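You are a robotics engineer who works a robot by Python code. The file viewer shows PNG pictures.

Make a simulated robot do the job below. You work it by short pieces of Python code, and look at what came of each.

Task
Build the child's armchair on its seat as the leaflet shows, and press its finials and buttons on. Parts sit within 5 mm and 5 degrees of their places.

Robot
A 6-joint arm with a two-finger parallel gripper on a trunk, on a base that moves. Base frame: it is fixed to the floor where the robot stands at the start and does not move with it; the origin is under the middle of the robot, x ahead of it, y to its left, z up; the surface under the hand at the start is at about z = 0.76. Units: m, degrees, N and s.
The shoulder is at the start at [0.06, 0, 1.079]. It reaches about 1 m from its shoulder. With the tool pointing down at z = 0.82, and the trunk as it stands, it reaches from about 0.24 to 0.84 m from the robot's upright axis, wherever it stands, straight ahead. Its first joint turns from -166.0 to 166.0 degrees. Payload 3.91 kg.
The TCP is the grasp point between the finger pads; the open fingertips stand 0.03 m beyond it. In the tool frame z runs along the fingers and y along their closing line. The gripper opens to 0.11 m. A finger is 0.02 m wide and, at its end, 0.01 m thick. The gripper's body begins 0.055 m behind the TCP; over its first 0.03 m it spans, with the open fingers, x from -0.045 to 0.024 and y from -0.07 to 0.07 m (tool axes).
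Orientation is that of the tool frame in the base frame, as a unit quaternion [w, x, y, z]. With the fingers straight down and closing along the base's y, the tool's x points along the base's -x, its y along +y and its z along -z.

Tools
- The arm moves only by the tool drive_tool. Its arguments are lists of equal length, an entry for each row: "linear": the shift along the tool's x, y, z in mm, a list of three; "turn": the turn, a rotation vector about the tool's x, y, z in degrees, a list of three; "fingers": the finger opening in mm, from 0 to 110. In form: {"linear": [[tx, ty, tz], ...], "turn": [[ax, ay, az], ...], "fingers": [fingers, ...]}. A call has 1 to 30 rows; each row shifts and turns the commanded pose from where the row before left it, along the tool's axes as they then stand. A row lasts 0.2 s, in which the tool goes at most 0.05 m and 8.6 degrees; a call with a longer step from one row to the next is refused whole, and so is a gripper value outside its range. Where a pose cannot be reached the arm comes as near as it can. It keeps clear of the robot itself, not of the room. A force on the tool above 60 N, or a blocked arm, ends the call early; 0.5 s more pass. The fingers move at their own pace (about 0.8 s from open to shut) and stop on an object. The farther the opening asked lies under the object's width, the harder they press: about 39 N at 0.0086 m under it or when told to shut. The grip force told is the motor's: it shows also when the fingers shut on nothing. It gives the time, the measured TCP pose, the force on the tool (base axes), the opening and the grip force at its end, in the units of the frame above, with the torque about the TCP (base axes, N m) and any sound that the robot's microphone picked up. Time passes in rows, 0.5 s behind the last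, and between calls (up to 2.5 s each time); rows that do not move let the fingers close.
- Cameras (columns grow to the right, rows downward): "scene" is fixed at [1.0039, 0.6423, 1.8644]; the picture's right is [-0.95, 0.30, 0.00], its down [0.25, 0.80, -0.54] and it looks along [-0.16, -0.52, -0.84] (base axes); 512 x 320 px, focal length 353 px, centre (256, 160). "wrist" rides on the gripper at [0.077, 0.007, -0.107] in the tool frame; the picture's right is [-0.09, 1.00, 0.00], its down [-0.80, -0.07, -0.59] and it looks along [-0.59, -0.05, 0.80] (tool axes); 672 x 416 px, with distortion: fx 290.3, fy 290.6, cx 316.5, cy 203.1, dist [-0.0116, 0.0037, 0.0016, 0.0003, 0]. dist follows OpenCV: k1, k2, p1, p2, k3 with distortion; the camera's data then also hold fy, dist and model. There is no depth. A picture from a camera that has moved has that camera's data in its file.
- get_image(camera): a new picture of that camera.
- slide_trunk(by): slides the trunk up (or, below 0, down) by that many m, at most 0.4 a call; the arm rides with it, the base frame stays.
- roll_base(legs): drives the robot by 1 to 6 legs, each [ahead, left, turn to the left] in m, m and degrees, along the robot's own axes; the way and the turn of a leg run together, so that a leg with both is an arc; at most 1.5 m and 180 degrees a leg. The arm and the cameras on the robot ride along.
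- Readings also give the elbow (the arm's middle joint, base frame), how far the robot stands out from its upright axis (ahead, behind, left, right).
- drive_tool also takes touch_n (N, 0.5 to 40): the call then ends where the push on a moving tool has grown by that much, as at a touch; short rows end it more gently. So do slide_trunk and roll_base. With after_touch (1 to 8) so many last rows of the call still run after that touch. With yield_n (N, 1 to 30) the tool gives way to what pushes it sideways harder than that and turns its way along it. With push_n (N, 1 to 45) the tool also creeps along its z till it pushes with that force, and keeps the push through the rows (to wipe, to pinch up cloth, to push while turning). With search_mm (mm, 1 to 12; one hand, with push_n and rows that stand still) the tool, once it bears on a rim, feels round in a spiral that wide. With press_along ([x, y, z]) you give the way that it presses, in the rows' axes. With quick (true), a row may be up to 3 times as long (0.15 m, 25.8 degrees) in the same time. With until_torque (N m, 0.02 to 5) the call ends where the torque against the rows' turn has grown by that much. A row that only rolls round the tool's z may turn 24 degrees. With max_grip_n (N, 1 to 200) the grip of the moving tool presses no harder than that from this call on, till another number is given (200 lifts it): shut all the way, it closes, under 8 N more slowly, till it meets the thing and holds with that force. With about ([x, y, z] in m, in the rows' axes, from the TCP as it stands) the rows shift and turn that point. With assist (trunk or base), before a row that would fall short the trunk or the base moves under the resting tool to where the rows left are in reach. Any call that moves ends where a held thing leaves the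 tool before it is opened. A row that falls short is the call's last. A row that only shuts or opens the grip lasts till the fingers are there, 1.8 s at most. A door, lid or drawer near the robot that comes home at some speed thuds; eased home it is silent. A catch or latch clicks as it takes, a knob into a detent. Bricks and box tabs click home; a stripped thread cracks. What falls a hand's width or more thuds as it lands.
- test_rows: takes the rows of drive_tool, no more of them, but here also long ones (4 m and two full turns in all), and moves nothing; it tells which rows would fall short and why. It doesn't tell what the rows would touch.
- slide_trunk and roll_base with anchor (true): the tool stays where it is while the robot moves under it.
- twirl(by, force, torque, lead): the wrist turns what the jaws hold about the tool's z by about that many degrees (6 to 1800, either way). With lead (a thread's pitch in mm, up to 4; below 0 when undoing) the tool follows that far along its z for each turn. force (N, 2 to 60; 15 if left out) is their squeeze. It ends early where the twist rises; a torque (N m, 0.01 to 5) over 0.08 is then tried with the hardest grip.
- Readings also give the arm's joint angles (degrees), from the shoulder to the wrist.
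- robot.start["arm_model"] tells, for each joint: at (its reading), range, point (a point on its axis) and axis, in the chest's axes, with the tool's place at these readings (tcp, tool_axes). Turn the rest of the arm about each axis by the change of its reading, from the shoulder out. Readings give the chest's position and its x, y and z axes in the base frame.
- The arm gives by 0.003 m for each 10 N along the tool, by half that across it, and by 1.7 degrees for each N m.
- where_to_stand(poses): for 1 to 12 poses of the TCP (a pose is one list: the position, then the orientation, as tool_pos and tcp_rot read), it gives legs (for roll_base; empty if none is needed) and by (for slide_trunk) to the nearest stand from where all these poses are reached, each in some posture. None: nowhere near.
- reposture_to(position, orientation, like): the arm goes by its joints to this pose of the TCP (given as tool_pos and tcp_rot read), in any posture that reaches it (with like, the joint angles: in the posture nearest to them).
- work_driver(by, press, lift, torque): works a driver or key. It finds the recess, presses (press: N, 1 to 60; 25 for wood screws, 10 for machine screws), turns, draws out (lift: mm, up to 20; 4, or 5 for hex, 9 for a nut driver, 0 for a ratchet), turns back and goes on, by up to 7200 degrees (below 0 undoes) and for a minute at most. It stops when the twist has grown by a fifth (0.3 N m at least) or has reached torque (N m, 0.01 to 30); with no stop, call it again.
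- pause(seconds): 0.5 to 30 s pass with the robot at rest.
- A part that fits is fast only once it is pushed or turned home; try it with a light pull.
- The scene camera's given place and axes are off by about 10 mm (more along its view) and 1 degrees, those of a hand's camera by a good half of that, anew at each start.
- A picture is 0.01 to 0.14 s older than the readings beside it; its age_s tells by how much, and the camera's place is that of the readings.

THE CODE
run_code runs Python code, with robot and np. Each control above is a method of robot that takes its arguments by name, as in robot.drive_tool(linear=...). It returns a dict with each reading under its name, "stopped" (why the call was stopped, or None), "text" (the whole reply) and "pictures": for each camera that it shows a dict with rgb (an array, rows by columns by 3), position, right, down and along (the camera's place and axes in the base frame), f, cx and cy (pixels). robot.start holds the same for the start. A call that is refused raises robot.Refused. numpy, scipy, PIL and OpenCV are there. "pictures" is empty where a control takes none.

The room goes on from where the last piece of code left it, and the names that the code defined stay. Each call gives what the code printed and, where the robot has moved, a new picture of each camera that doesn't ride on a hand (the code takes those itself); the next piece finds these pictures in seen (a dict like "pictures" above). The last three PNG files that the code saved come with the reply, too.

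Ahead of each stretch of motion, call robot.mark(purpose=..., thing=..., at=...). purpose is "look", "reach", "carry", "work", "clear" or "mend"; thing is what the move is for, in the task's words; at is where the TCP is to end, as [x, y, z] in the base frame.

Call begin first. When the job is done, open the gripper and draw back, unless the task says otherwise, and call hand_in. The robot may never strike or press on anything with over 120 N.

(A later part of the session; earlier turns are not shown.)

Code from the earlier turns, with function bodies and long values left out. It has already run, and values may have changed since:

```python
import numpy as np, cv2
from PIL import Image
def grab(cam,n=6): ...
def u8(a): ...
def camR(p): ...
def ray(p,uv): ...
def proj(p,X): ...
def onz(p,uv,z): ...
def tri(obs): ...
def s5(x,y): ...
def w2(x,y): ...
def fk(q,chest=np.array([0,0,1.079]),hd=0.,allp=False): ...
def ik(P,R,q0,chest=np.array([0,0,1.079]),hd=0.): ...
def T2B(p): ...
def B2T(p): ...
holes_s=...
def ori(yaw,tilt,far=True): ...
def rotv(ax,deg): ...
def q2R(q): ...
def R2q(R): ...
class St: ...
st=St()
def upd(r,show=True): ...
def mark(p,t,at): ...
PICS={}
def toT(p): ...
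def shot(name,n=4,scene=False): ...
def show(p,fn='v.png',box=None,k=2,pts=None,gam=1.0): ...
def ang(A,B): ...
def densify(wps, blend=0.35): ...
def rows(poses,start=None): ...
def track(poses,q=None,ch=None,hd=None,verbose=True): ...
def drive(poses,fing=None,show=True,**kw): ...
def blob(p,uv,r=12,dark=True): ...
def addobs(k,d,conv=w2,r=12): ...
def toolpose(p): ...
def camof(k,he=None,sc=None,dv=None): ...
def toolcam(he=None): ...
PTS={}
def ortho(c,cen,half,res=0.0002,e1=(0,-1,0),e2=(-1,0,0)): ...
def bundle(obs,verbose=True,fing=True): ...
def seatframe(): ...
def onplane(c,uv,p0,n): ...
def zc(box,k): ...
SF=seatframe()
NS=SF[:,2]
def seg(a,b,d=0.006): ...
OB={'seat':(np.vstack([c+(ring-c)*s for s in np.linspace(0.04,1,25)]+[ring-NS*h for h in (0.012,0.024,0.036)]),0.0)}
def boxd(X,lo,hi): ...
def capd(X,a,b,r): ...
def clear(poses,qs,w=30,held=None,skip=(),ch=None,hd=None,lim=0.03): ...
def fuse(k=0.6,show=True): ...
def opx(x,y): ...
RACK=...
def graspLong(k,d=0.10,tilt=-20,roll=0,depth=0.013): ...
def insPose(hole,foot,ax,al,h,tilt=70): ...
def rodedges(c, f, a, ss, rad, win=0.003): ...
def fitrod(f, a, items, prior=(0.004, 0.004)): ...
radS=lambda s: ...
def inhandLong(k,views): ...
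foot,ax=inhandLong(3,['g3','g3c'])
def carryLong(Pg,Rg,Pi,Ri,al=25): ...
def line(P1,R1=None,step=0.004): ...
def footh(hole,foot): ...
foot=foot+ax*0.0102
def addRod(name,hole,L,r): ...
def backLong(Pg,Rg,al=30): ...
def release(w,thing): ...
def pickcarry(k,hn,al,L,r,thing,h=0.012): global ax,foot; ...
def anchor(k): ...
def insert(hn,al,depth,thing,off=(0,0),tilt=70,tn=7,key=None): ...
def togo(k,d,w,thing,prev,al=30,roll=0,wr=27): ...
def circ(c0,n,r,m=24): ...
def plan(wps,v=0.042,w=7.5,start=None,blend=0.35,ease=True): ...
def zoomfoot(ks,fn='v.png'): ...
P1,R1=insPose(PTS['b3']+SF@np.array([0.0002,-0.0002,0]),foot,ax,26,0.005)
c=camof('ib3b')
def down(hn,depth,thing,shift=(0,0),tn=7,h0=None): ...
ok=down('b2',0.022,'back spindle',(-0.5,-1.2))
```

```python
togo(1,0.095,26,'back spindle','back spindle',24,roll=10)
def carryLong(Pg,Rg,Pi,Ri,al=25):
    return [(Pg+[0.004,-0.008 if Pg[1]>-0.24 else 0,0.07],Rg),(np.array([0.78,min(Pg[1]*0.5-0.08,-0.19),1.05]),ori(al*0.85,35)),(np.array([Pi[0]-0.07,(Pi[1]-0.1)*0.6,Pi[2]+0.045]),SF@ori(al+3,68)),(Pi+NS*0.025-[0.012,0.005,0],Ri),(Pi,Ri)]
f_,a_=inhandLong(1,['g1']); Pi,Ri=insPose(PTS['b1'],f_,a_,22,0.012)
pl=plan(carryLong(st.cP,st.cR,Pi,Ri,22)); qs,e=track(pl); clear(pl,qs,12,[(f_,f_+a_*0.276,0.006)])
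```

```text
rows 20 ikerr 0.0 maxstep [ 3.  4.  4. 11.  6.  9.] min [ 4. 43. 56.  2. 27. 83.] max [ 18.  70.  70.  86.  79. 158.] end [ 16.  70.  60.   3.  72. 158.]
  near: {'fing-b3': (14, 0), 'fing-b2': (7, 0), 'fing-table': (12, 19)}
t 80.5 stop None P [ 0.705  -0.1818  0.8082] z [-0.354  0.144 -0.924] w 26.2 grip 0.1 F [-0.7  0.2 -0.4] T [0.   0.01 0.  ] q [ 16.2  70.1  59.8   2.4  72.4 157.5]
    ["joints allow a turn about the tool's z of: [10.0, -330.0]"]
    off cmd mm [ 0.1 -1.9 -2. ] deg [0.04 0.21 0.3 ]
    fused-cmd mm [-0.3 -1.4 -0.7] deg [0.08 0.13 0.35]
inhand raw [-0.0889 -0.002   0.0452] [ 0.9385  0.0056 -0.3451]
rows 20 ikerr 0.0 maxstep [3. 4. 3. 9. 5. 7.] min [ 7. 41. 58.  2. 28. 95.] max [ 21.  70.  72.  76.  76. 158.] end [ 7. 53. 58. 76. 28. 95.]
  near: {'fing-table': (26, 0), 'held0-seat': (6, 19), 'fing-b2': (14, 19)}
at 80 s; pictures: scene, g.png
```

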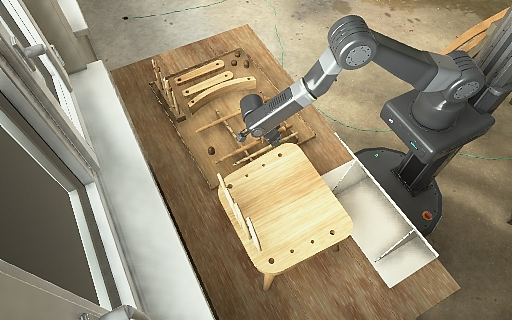

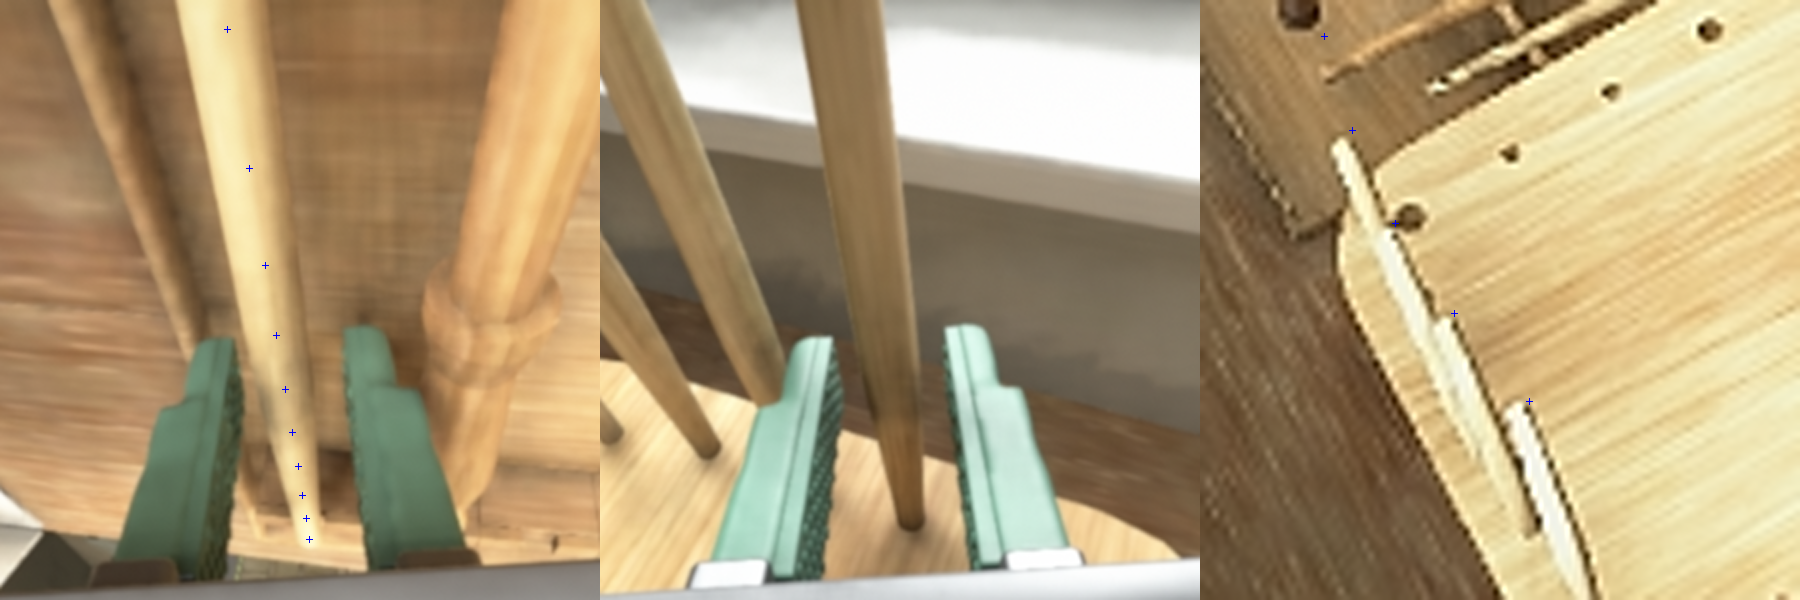

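```python
pickcarry(1,'b1',22,0.276,0.006,'back spindle')
Image.fromarray(zoomfoot(['g1c','ib1'])).save('v.png'); print(proj(camof('ib1'),PTS['b1']),proj(toolcam(),np.array([foot,foot-ax*0.012])))
```

```text
grip 12.4 38.7
inhand raw [-0.0893 -0.0016  0.0453] [ 0.9384  0.0037 -0.3454]
rows 20 ikerr 0.0 maxstep [3. 4. 3. 9. 5. 7.] min [ 7. 41. 58.  2. 28. 95.] max [ 21.  70.  72.  75.  76. 158.] end [ 7. 53. 58. 75. 28. 95.]
  near: {'fing-table': (26, 0), 'held0-seat': (6, 19), 'fing-b2': (14, 19)}
t 85.4 stop None P [0.9631 0.0113 1.0505] z [ 0.826  0.357 -0.437] w 12.3 grip 39.0 F [ 0.7 -0.  -0.3] T [-0.03  0.01  0.01] q [ 6.8 53.  58.1 74.5 28.1 95.7]
    ["joints allow a turn about the tool's z of: [70.0, -260.0]"]
    off cmd mm [ 0.7 -0.2 -0.3] deg [0.01 0.34 0.11]
    fused-cmd mm [0.4 0.6 1.2] deg [0.01 0.3  0.1 ]
foot vs hole [-0.2  0.6 13.2]
[[328.8068 275.0655]] [[327.0294 269.2462]
 [327.8808 274.6922]]
at 85 s; pictures: scene, v.png
```

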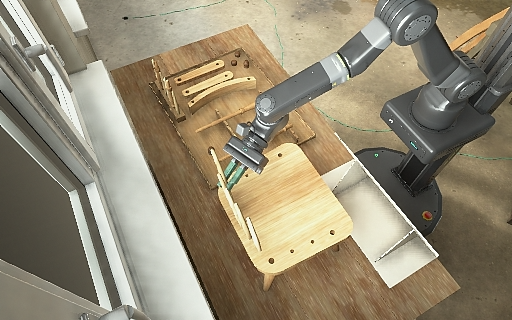

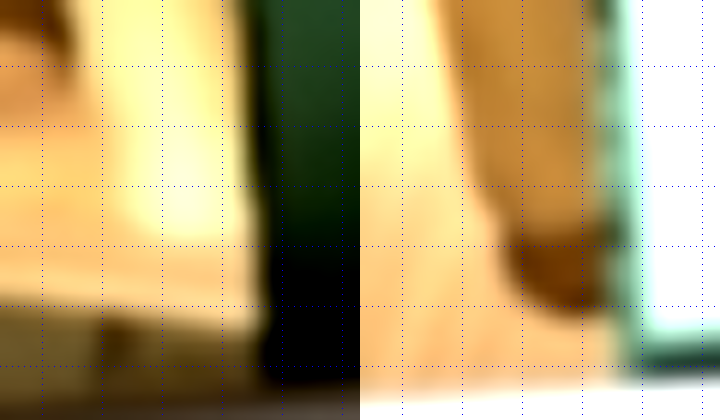

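```python
ok=down('b1',0.022,'back spindle',(-0.1,-0.8))
if ok: addRod('b1',PTS['b1'],0.255,0.006)
ims=[]
for k,v in (('P1','w4'),('P1','g3'),('P1','g1'),('P2','w4'),('P2','g5'),('P2','g7')):
    f,t=RACK[k]; a=(t-f)/np.linalg.norm(t-f); c=camof(v); n=np.cross(a,f+a*0.1-c['position']); n/=np.linalg.norm(n)
    im=u8(ortho(c,f+a*0.16,(0.02,0.17),0.00025,e1=n,e2=-a)).copy()
    for s in np.arange(0,0.33,0.02):
        y=int((0.33-s)/0.00025); im[min(y,im.shape[0]-1),::5]=(0,0,255); cv2.putText(im,str(int(round(s*1000))),(0,y-2),0,0.4,(0,0,255))
    im[::5,80]=(0,0,255); ims.append(im)
Image.fromarray(np.hstack(ims)).save('h.png')
```

```text
t 88.5 stop stopped in row 11: the force on the tool changed by as much as was asked; the commanded pose now lies on the row's line, as far along as the tool got P [0.9585 0.0099 1.0159] z [ 0.83   0.357 -0.429] w 12.4 grip 38.9 F [-0.7 -0.9  0.7] T [ 0.02 -0.    0.01] q [ 7.8 55.8 59.3 82.7 28.1 86. ]
    ["joints allow a turn about the tool's z of: [80.0, -260.0]", "stopped in row 11: the force on the tool changed by as much as was asked; the commanded pose now lies on the row's line, as far along as the tool got"]
foot [ -0.   -1.6 -23.1] F [-0.8 -0.9  0.6]
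at 89 s; pictures: scene, h.png
```

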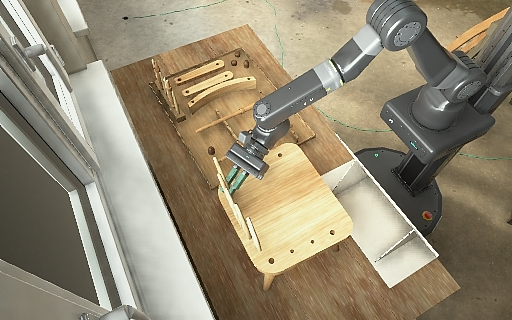

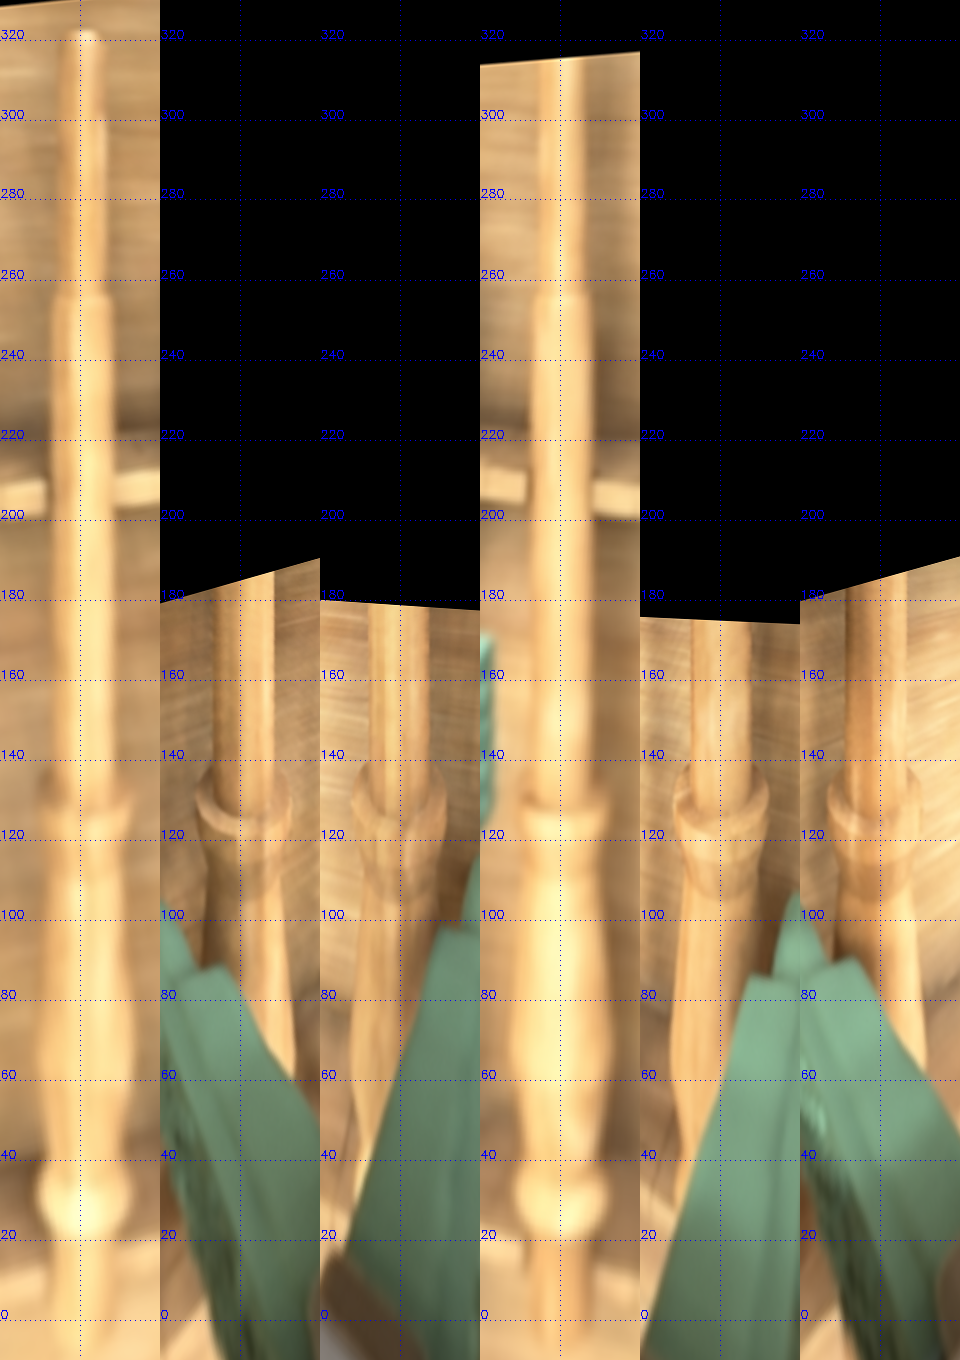

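```python
f,t=RACK['P1']; RACK['P1']=(f+[0,0.0012,0],t+[0,0.0003,0])
f,t=RACK['P2']; RACK['P2']=(f+[0,0.0004,0],t+[0,0.0,0])
def backLong(Pg,Rg,al=30):
    P,R=st.cP,st.cR
    return [(P-R[:,2]*0.055,R),(np.array([P[0]-0.10,min((P[1]-0.1)*0.55-0.03,P[1]-0.05),P[2]+0.045]),SF@ori(al+2,58)),(np.array([0.81,min(Pg[1]*0.5-0.08,-0.21),1.02]),ori(al*0.7,20)),(Pg-Rg[:,2]*0.07,Rg),(Pg,Rg)]
def carryLong(Pg,Rg,Pi,Ri,al=25):
    return [(Pg+[0.004,-0.008 if Pg[1]>-0.24 else 0,0.08],Rg),(np.array([0.80,min(Pg[1]*0.5-0.10,-0.21),1.09]),ori(al*0.85,30)),(np.array([Pi[0]-0.08,min((Pi[1]-0.1)*0.6,Pi[1]-0.07),Pi[2]+0.045]),SF@ori(al+3,60)),(Pi+NS*0.022-[0.03,0.008,0],Ri),(Pi+NS*0.008,Ri),(Pi,Ri)]
for k,roll,hn,al in (('P1',4,'pL',24),('P2',-10,'pR',15)):
    Pg,Rg,f_,a_=graspLong(k,0.153,tilt=-28,roll=roll)
    pl=plan(backLong(Pg,Rg,22)); qs,e=track(pl); clear(pl,qs,30)
    Pi,Ri=insPose(PTS[hn],f_,a_,al,0.012,62)
    pl=plan(carryLong(Pg,Rg,Pi,Ri,al),start=(Pg,Rg)); pl+=[(Pi-NS*0.04,Ri)]; qs,e=track(pl,qs[-1]); clear(pl[:-1],qs,15,[(f_+a_*0.007,f_+a_*0.32,0.007),(f_+a_*0.03,f_+a_*0.13,0.012)]); clear(pl[-1:],qs[-2:],28)
```

```text
rows 20 ikerr 0.0 maxstep [ 2.  6.  7. 12.  8. 10.] min [ 8. 44. 29. -5. 28. 82.] max [ 18.  81.  69.  85.  98. 162.] end [ 15.  81.  37.  -5.  90. 162.]
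  near: {'fing-b2': (17, 0), 'fing-b1': (8, 0), 'fing-table': (13, 19)}
rows 26 ikerr 0.0 maxstep [4. 5. 5. 7. 6. 9.] min [-16.  36.  37.  -5.  16. 127.] max [ 20.  81.  69.  43.  95. 162.] end [-16.  52.  58.  31.  16. 148.]
  near: {'fing-table': (27, 0), 'held0-seat': (12, 24), 'fing-b5': (12, 24), 'held1-b5': (25, 23), 'held0-b5': (30, 23)}
  near: {'fing-b5': (6, 0)}
rows 20 ikerr 0.0 maxstep [ 2.  9. 13. 12.  9. 10.] min [  8.  44.   5. -20.  28.  82.] max [ 23.  92.  69.  85. 104. 158.] end [ 23.  91.  16. -20.  95. 158.]
  near: {'fing-b2': (17, 0), 'fing-b1': (8, 0), 'fing-table': (10, 19)}
rows 22 ikerr 0.0 maxstep [4. 7. 9. 7. 8. 8.] min [  5.  39.  16. -20.  25. 123.] max [ 26.  91.  64.  48.  97. 158.] end [  6.  50.  59.  48.  25. 124.]
  near: {'fing-table': (26, 0), 'held0-seat': (12, 20), 'fing-b1': (13, 20), 'held1-b1': (25, 20), 'held0-b1': (30, 20)}
  near: {'fing-b1': (7, 0)}
at 89 s; pictures: none, as the robot has not moved
```

```python
def togoP(k,roll,prev,al,wr):
    Pg,Rg,f_,a_=graspLong(k,0.153,tilt=-28,roll=roll)
    wp=backLong(Pg,Rg,al); aw=Rg@a_; dn=Rg[:,2]-aw*(aw@Rg[:,2]); dn/=np.linalg.norm(dn); wp[-2]=(Pg-dn*0.07,Rg)
    pl=plan(wp); qs,e=track(pl); clear(pl,qs,30); assert e<1
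    release(wr,prev); shot('r'+str(k))
    mark('reach','back post',Pg); drive(pl,[wr]*4+[31]*(len(pl)-4)); fuse()
    p=shot(f'g{k}',4,True); c=camof(f'g{k}'); f,t=RACK[k]
    a=show(p,None,box=(170,0,470,300),k=2,pts=proj(c,seg(f,t,0.02))); b=show(PICS['r'+str(k)],None,box=(170,0,470,300),k=2)
    cs=camof(f'g{k}_s'); d=show(cs,None,box=(185,140,305,260),k=5,pts=proj(cs,np.array([PTS[n]+NS*.254 for n in ('b1','b2','b3','b4','b5')]+[PTS[n]+NS*.294 for n in ('pL','pR')])))
    Image.fromarray(np.hstack([a,b,d])).save('g.png')
togoP('P1',4,'back spindle',22,27)
```

```text
rows 20 ikerr 0.0 maxstep [ 2.  5.  4. 12.  7. 10.] min [ 8. 44. 37. -5. 28. 82.] max [ 18.  81.  69.  85.  94. 162.] end [ 15.  81.  37.  -5.  90. 162.]
  near: {'fing-b2': (17, 0), 'fing-b1': (8, 0), 'fing-table': (13, 19)}
t 93.9 stop None P [ 0.7657 -0.2151  0.8094] z [-0.476  0.038 -0.879] w 31.2 grip 0.0 F [-0.   0.3 -0.1] T [0.01 0.01 0.03] q [ 15.1  80.7  36.9  -5.2  90.4 162.2]
    ["joints allow a turn about the tool's z of: [10.0, -330.0]"]
    off cmd mm [-0.9 -0.3 -0.3] deg [-0.04  0.23 -0.11]
    fused-cmd mm [-0.4  0.3  0.3] deg [-0.11  0.25 -0.03]
at 94 s; pictures: scene, g.png
```

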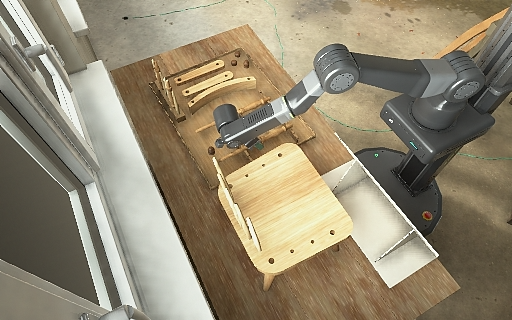

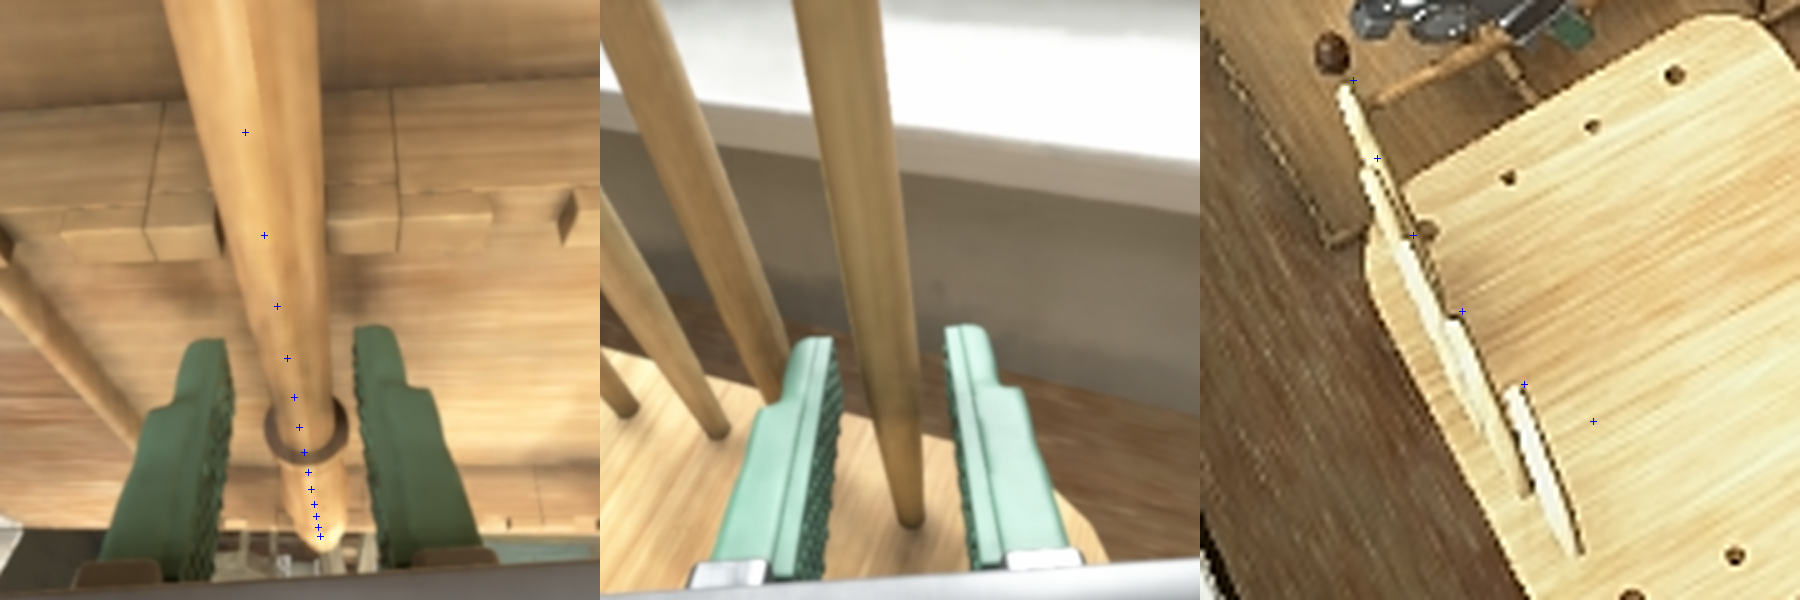

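```python
def pickcarryP(k,hn,al,h=0.015):
    global foot,ax
    thing='back post'
    mark('reach',thing,st.cP); drive([(st.cP,st.cR)],0,show=False); print('grip',st.w,st.r['finger_force'])
    shot(f'g{k}c'); foot,ax=inhandLong(k,[f'g{k}',f'g{k}c']); fuse(show=False)
    Pi,Ri=insPose(PTS[hn],foot,ax,al,h,62)
    pl=plan(carryLong(st.cP,st.cR,Pi,Ri,al)); qs,e=track(pl); clear(pl,qs,15,[(foot+ax*0.007,foot+ax*0.32,0.007),(foot+ax*0.03,foot+ax*0.13,0.012)])
    assert e<1
    mark('carry',thing,Pi); drive(pl,0); fuse()
    p=shot('i'+hn,6,True); c=camof('i'+hn); F=c['TP']+c['TR']@foot; A=c['TR']@ax
    print('foot vs hole',(SF.T@(F-PTS[hn])*1000).round(1))
    a=show(p,None,box=(270,190,390,300),k=7,pts=proj(c,np.vstack([circ(PTS[hn],NS,0.0075),circ(F+A*0.03,A,0.0115,12),circ(F+A*0.13,A,0.012,12)])))
    g=show(PICS[f'g{k}c'],None,box=(270,190,390,300),k=7)
    Image.fromarray(np.hstack([a,g])).save('v.png')
    cs=camof('i'+hn+'_s'); u=proj(cs,PTS[hn])[0].round(); show(cs,'s1.png',box=(u[0]-40,u[1]-65,u[0]+40,u[1]+25),k=8,pts=proj(cs,np.vstack([F,PTS[hn],F+A*0.2,F+A*0.322])))
    show(p,'g.png',pts=proj(c,np.array([PTS[n] for n in holes_s])))
pickcarryP('P1','pL',27)
```

```text
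grip 14.3 39.5
inhand raw [-0.1342  0.0001  0.0855] [ 0.8809 -0.0004 -0.4733]
rows 25 ikerr 0.0 maxstep [4. 5. 5. 6. 6. 8.] min [-15.  36.  37.  -5.  23. 123.] max [ 20.  81.  68.  46.  95. 162.] end [-15.  50.  55.  31.  23. 147.]
  near: {'fing-table': (28, 0), 'held0-seat': (15, 24), 'fing-b5': (12, 23), 'held1-b5': (25, 24), 'body-b4': (26, 24), 'held0-b5': (30, 24)}
t 101.2 stop None P [0.9554 0.2194 1.1129] z [ 0.727  0.404 -0.555] w 14.3 grip 39.3 F [-0.1 -0.5 -1.8] T [0.01 0.01 0.  ] q [-15.1  49.4  54.8  30.8  23.3 146.7]
    ["joints allow a turn about the tool's z of: [20.0, -320.0]"]
    off cmd mm [-0.6  0.7 -1. ] deg [0.08 0.37 0.07]
    fused-cmd mm [-0.5  1.2 -1. ] deg [0.01 0.34 0.1 ]
foot vs hole [-1.4  1.2 13.9]
at 101 s; pictures: scene, v.png, s1.png, g.png
```

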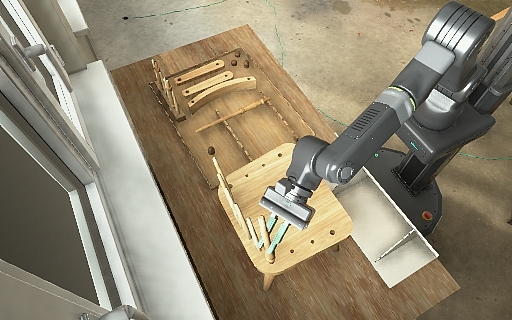

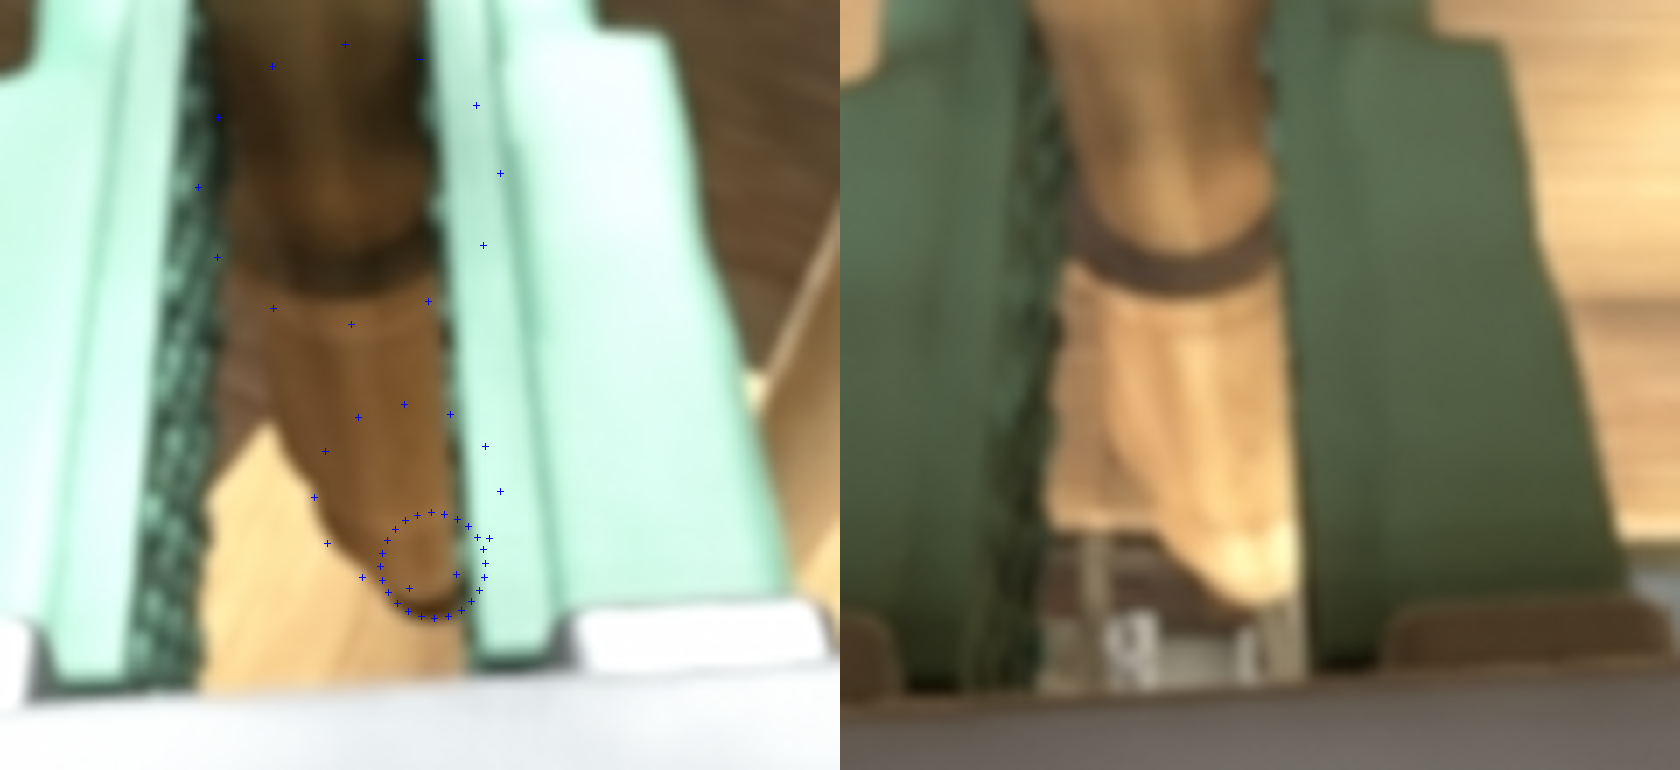

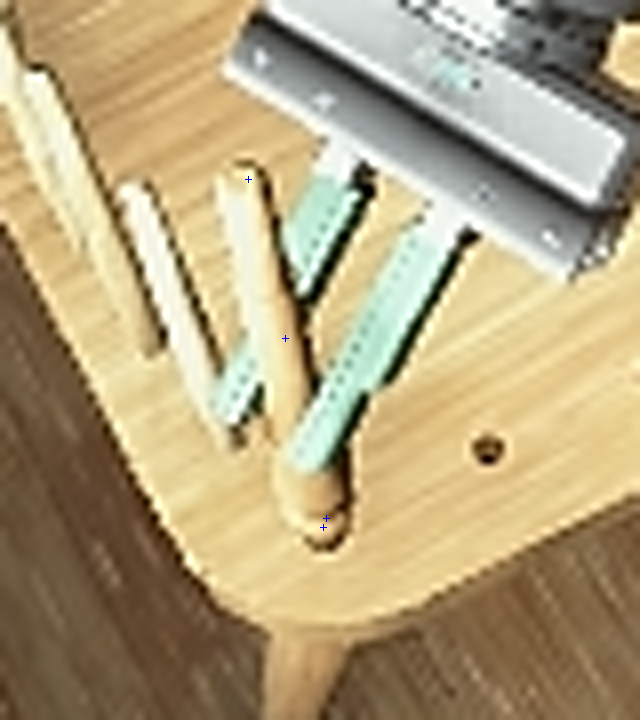

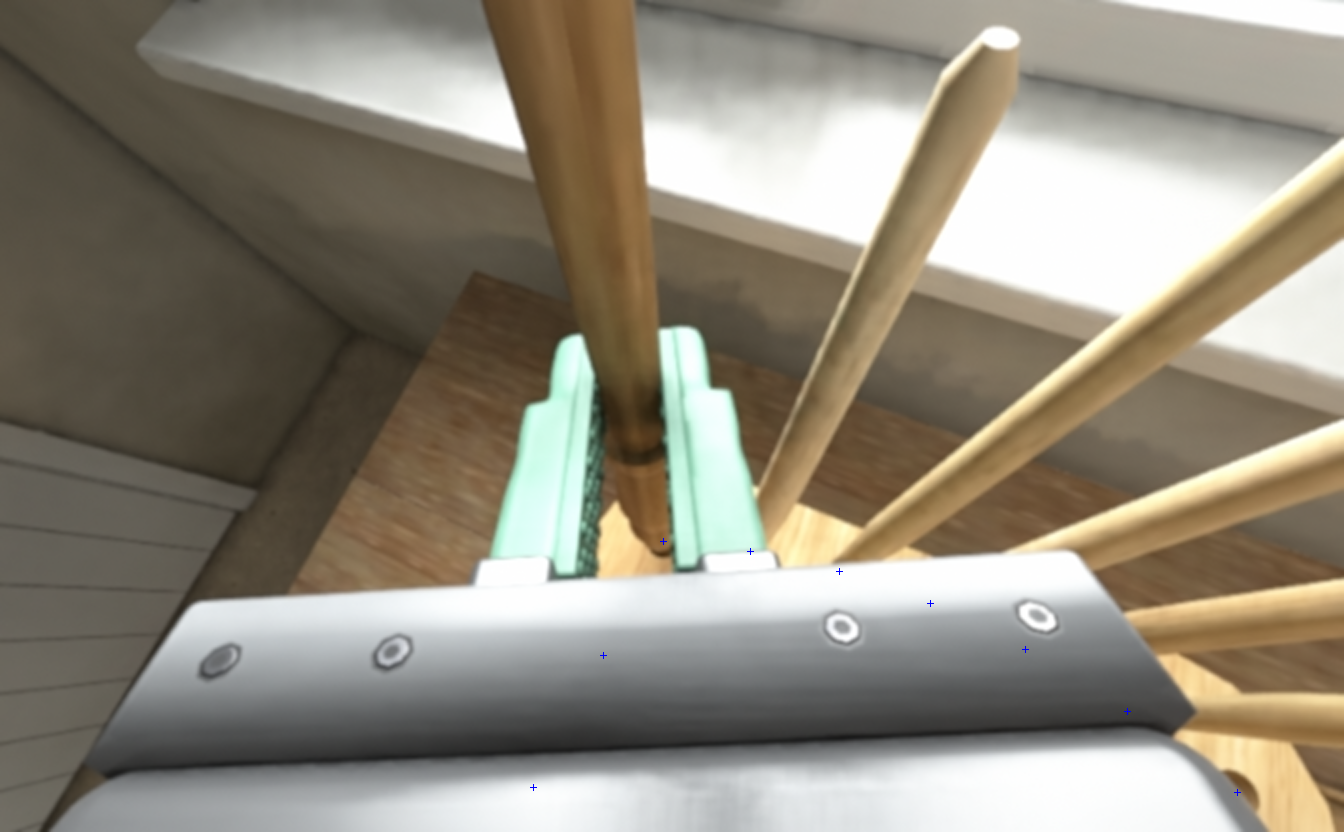

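```python
def insertP(hn,al,off,depth=0.028,tn=8):
    anchor('i'+hn); hole=PTS[hn]+SF@np.array([off[0],off[1],0])/1000
    P1,R1=insPose(hole,foot,ax,al,0.006,62); P2=P1-NS*(0.006+depth+0.006)
    mark('work','back post',P2+NS*0.006)
    pl=plan([(P1,R1)],v=0.004,ease=False)+[(P1,R1)]+plan([(P2,R1)],v=0.0045,ease=False,start=(P1,R1))
    r=drive(pl,0,touch_n=tn); h=footh(PTS[hn],foot); print('foot',h,'F',(SF.T@st.F).round(1))
    p=shot('j'+hn,4,True); show(p,'v.png',box=(270,190,390,300),k=7)
    return h
h=insertP('pL',27,(-0.9,-0.45))
```

```text
t 104.4 stop stopped in row 13: the force on the tool changed by as much as was asked; the commanded pose now lies on the row's line, as far along as the tool got P [0.9514 0.2167 1.0756] z [ 0.731  0.4   -0.552] w 14.3 grip 39.0 F [-0.3  0.1 -0.2] T [0.05 0.06 0.  ] q [-14.7  51.2  56.9  36.9  20.  139.8]
    ["joints allow a turn about the tool's z of: [30.0, -310.0]", "stopped in row 13: the force on the tool changed by as much as was asked; the commanded pose now lies on the row's line, as far along as the tool got"]
foot [ -0.6  -2.6 -23.6] F [-0.3  0.1 -0.2]
at 104 s; pictures: scene, v.png
```

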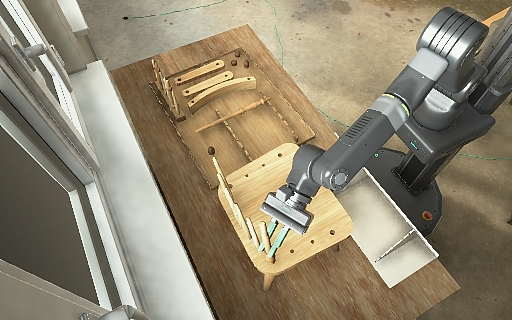

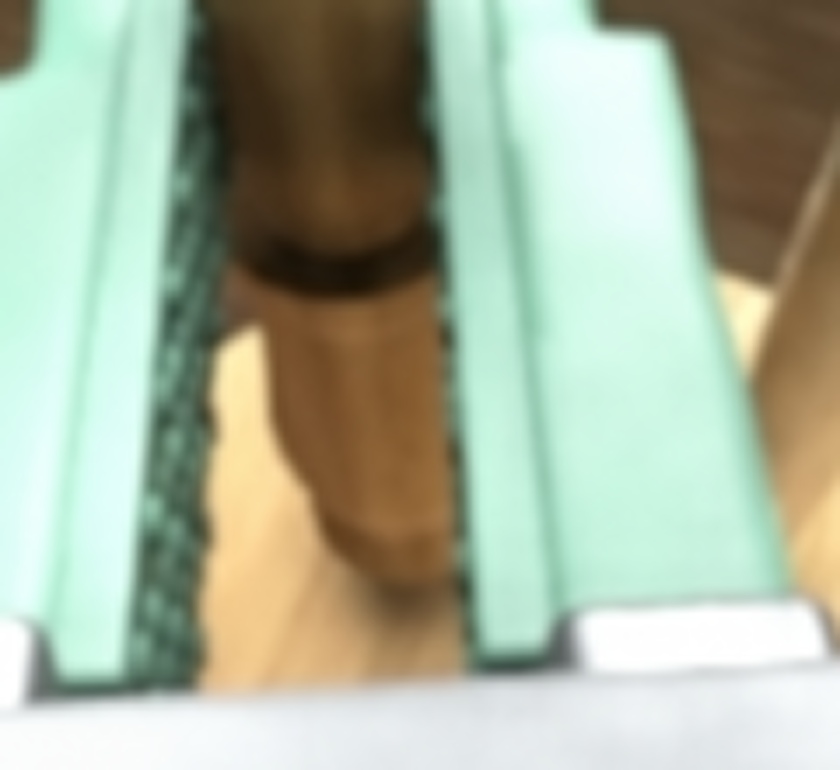

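```python
def addPost(n): OB[n]=(seg(PTS[n],PTS[n]+NS*0.298),0.0075); OB[n+'v']=(seg(PTS[n],PTS[n]+NS*0.10),0.012)
addPost('pL')
Pg,Rg,f_,a_=graspLong('P2',0.153,tilt=-28,roll=-10)
def backLong(Pg,Rg,al=30):
    P,R=st.cP,st.cR
    return [(P-R[:,2]*0.06,R),(np.array([P[0]-0.125,min((P[1]-0.1)*0.55-0.03,P[1]-0.05),P[2]+0.03]),SF@ori(al,56)),(np.array([0.80,min(Pg[1]*0.5-0.08,-0.21),1.02]),ori(al*0.7,20)),(Pg-Rg[:,2]*0.07,Rg),(Pg,Rg)]
wp=backLong(Pg,Rg,27); wp[-2]=(Pg+[0,0.012,0.07],Rg); pl=plan(wp); qs,e=track(pl); clear(pl,qs,25)
```

```text
rows 25 ikerr 0.0 maxstep [4. 7. 8. 7. 7. 5.] min [-15.  36.  15. -20.  20. 119.] max [ 24.  91.  76.  49.  96. 158.] end [ 24.  91.  15. -20.  95. 158.]
  near: {'fing-b5': (10, 0), 'fing-pL': (4, 0), 'fing-pLv': (11, 0), 'fing-table': (11, 24)}
at 104 s; pictures: none, as the robot has not moved
```

```python
togoP('P2',-10,'back post',27,25)
```

```text
rows 25 ikerr 0.0 maxstep [4. 7. 8. 7. 7. 5.] min [-15.  36.  15. -20.  20. 119.] max [ 24.  91.  76.  49.  96. 158.] end [ 24.  91.  15. -20.  95. 158.]
  near: {'fing-b5': (8, 0), 'fing-pL': (6, 0), 'fing-pLv': (13, 0), 'fing-table': (10, 24)}
t 111.1 stop None P [ 0.775  -0.367   0.8062] z [-0.457 -0.173 -0.872] w 30.9 grip 0.0 F [ 0.4 -0.2 -0.2] T [ 0.   -0.03 -0.02] q [ 23.3  90.9  16.6 -20.   94.  158.7]
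    ["joints allow a turn about the tool's z of: [10.0, -330.0]"]
    off cmd mm [ 0.9  3.7 -3.3] deg [ 0.22 -0.27  0.11]
    fused-cmd mm [ 0.4  3.1 -3.4] deg [ 0.23 -0.31  0.13]
at 111 s; pictures: scene, g.png
```

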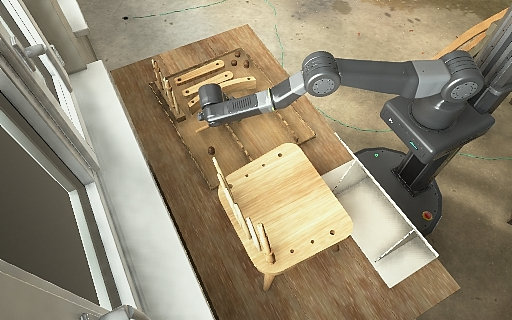

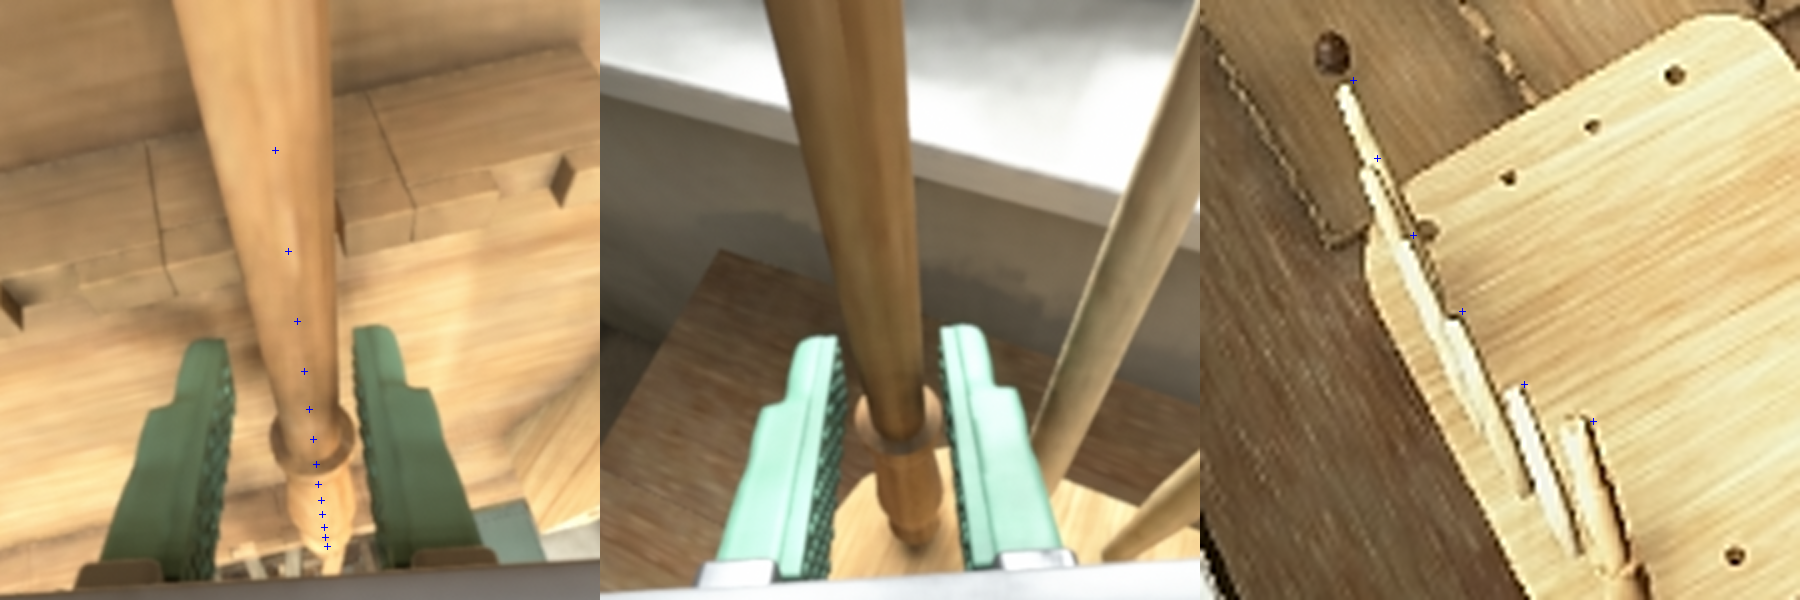

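```python
import re
def drive(poses,fing=None,show=True,**kw):
    n=len(poses)
    if fing is None: fing=st.cw
    f=[float(fing)]*n if np.isscalar(fing) else [float(x) for x in fing]
    for i in range(0,n,30):
        ps=poses[i:i+30]; lin,tu=rows(ps); prev=[(st.cP,st.cR)]+list(ps)
        r=upd(robot.drive_tool(linear=lin,turn=tu,fingers=f[i:i+30],**kw),False)
        st.cw=f[i:i+30][-1]
        if show: print('t',r['clock'],'P',st.P,'w',round(st.w,1),'grip',r['finger_force'],'F',st.F.round(1),'T',st.T.round(2),'q',st.q.round(0),'|',r['stopped'] and r['stopped'][:90])
        ex=[l for l in r['text'].split('\n') if l.split(':')[0] not in ('clock','tool_pos','tcp_rot','ft_force','wrist_torque','width','finger_force','joint angles','elbow','trunk travel left (down, up)','robot x, y, heading','stands out','chest position','chest axes',"joints allow a turn about the tool's z of",'mean force') and not l.startswith('stopped in')]
        if ex: print('   ',ex)
        if 'push_n' in kw or 'yield_n' in kw:
            st.cP,st.cR=st.P.copy(),st.R.copy(); break
        if r['stopped']:
            m=re.search(r'row (\d+)',r['stopped'])
            if m and "row's line" in r['stopped']:
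                j=int(m.group(1)); a,b=prev[j-1][0],prev[j][0]; d=b-a
                st.cP=a+d*((st.P-a)@d)/max(d@d,1e-12); st.cR=prev[j][1]
            else: st.cP,st.cR=st.P.copy(),st.R.copy()
            break
        st.cP,st.cR=ps[-1]
    return r
anchor('gP2'); mark('reach','back post',st.cP)
drive([(st.cP+st.cR[:,1]*0.0022,st.cR)],29); shot('gP2')
pickcarryP('P2','pR',16)
```

```text
t 112.1 P [ 0.7744 -0.3707  0.8062] w 29.0 grip 0.0 F [ 0.   0.7 -0.3] T [-0.03 -0.06  0.02] q [ 24.  91.  16. -20.  95. 158.] | None
grip 14.200000000000001 39.0
inhand raw [-0.1374  0.0006  0.0822] [ 0.8848  0.0012 -0.4659]
rows 21 ikerr 0.0 maxstep [4. 7. 9. 7. 8. 5.] min [  5.  39.  15. -20.  28. 122.] max [ 26.  91.  63.  46.  97. 158.] end [  5.  48.  56.  42.  28. 130.]
  near: {'fing-table': (23, 0), 'fing-b1': (12, 19), 'held0-seat': (15, 20), 'held1-b1': (25, 20), 'held0-b1': (30, 20)}
t 117.4 P [ 0.9611 -0.0272  1.1137] w 14.2 grip 39.4 F [ 0.3  0.1 -1.1] T [-0.03  0.01  0.  ] q [  5.  48.  55.  42.  29. 130.] | None
    fused-cmd mm [ 1.8  0.3 -0. ] deg [-0.05  0.03 -0.  ]
foot vs hole [ 1.7  0.2 15.1]
at 117 s; pictures: scene, v.png, s1.png, g.png
```

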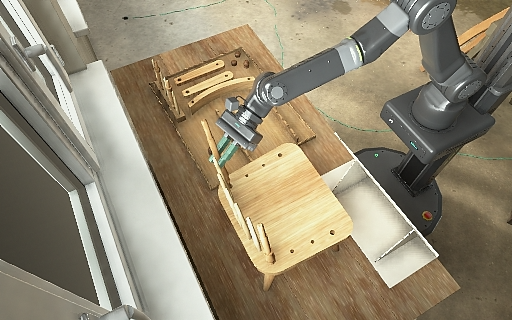

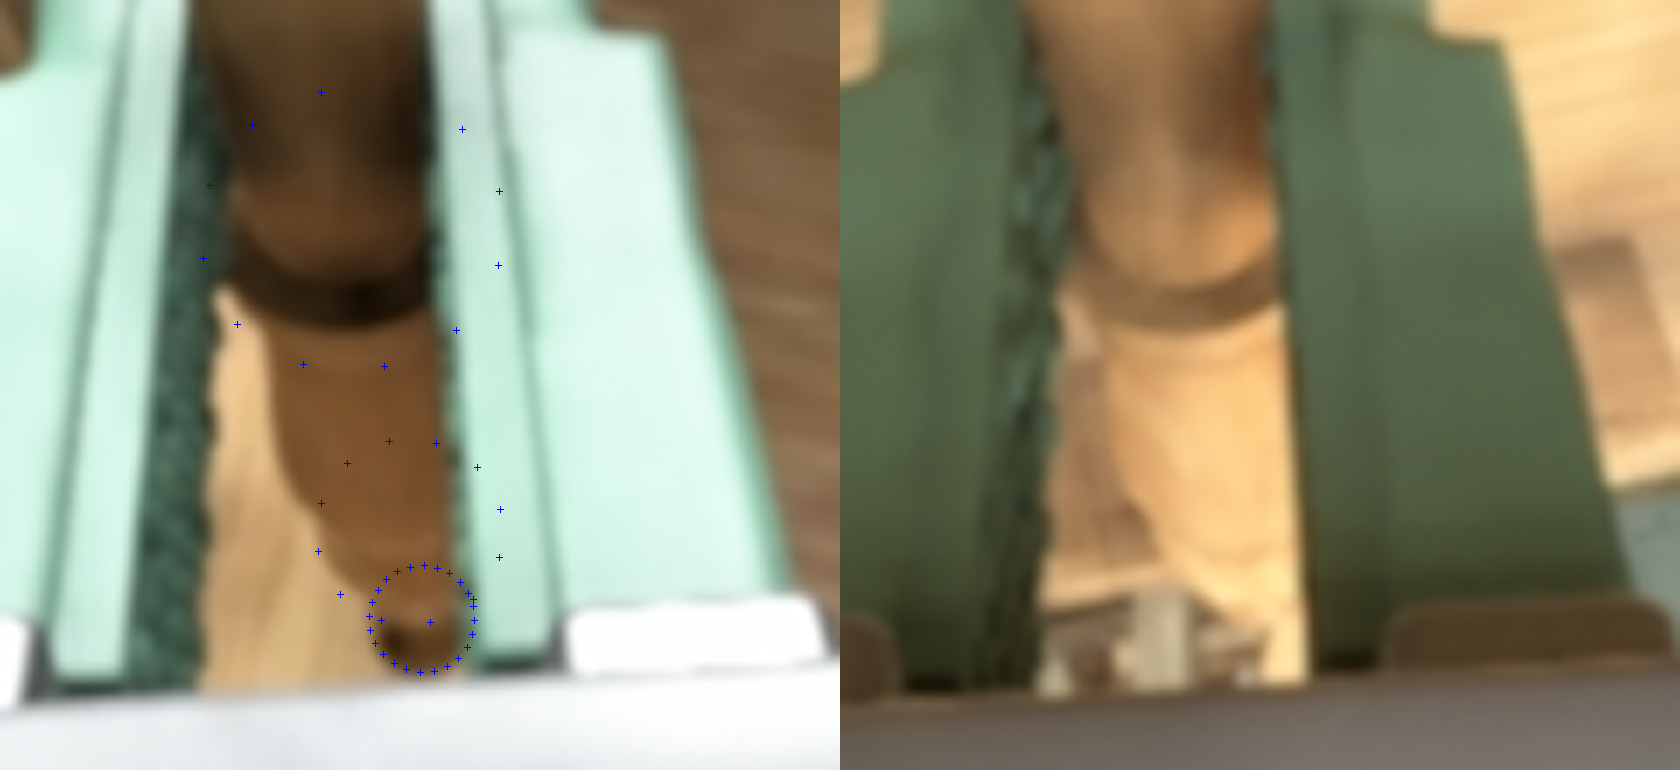

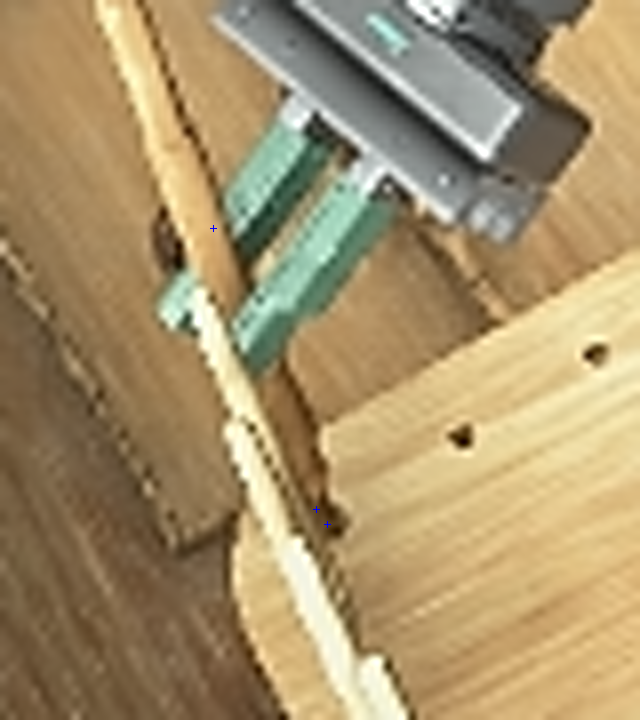

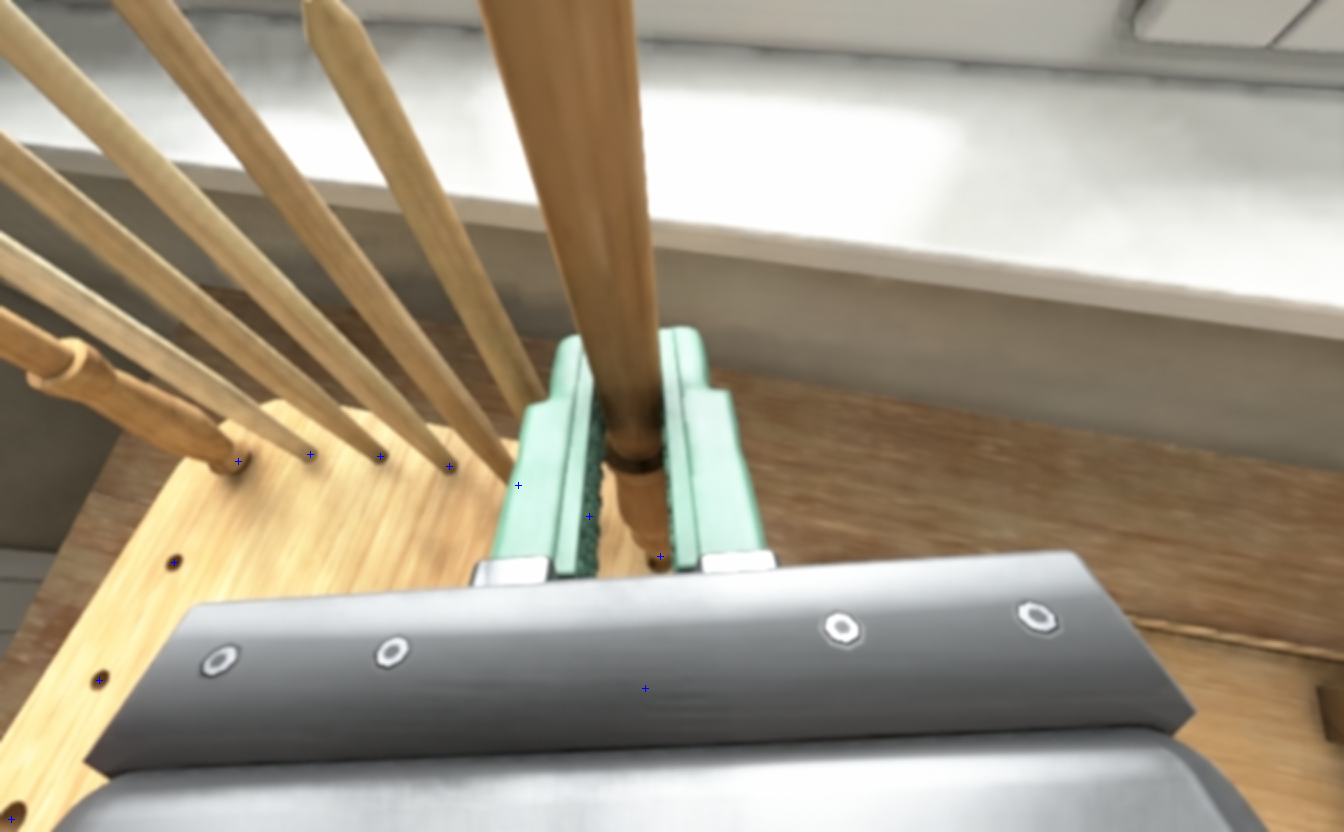

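```python
h=insertP('pR',16,(-1.7,-0.5),depth=0.025)
```

```text
t 120.7 P [ 0.9542 -0.028   1.0766] w 14.2 grip 38.7 F [ 0.5 -0.8  0.3] T [-0.01  0.02 -0.03] q [  6.  50.  58.  49.  26. 123.] | stopped in row 13: the force on the tool changed by as much as was asked; the commanded po
foot [ -1.4  -0.9 -23.6] F [ 0.4 -0.8  0.3]
at 121 s; pictures: scene, v.png
```

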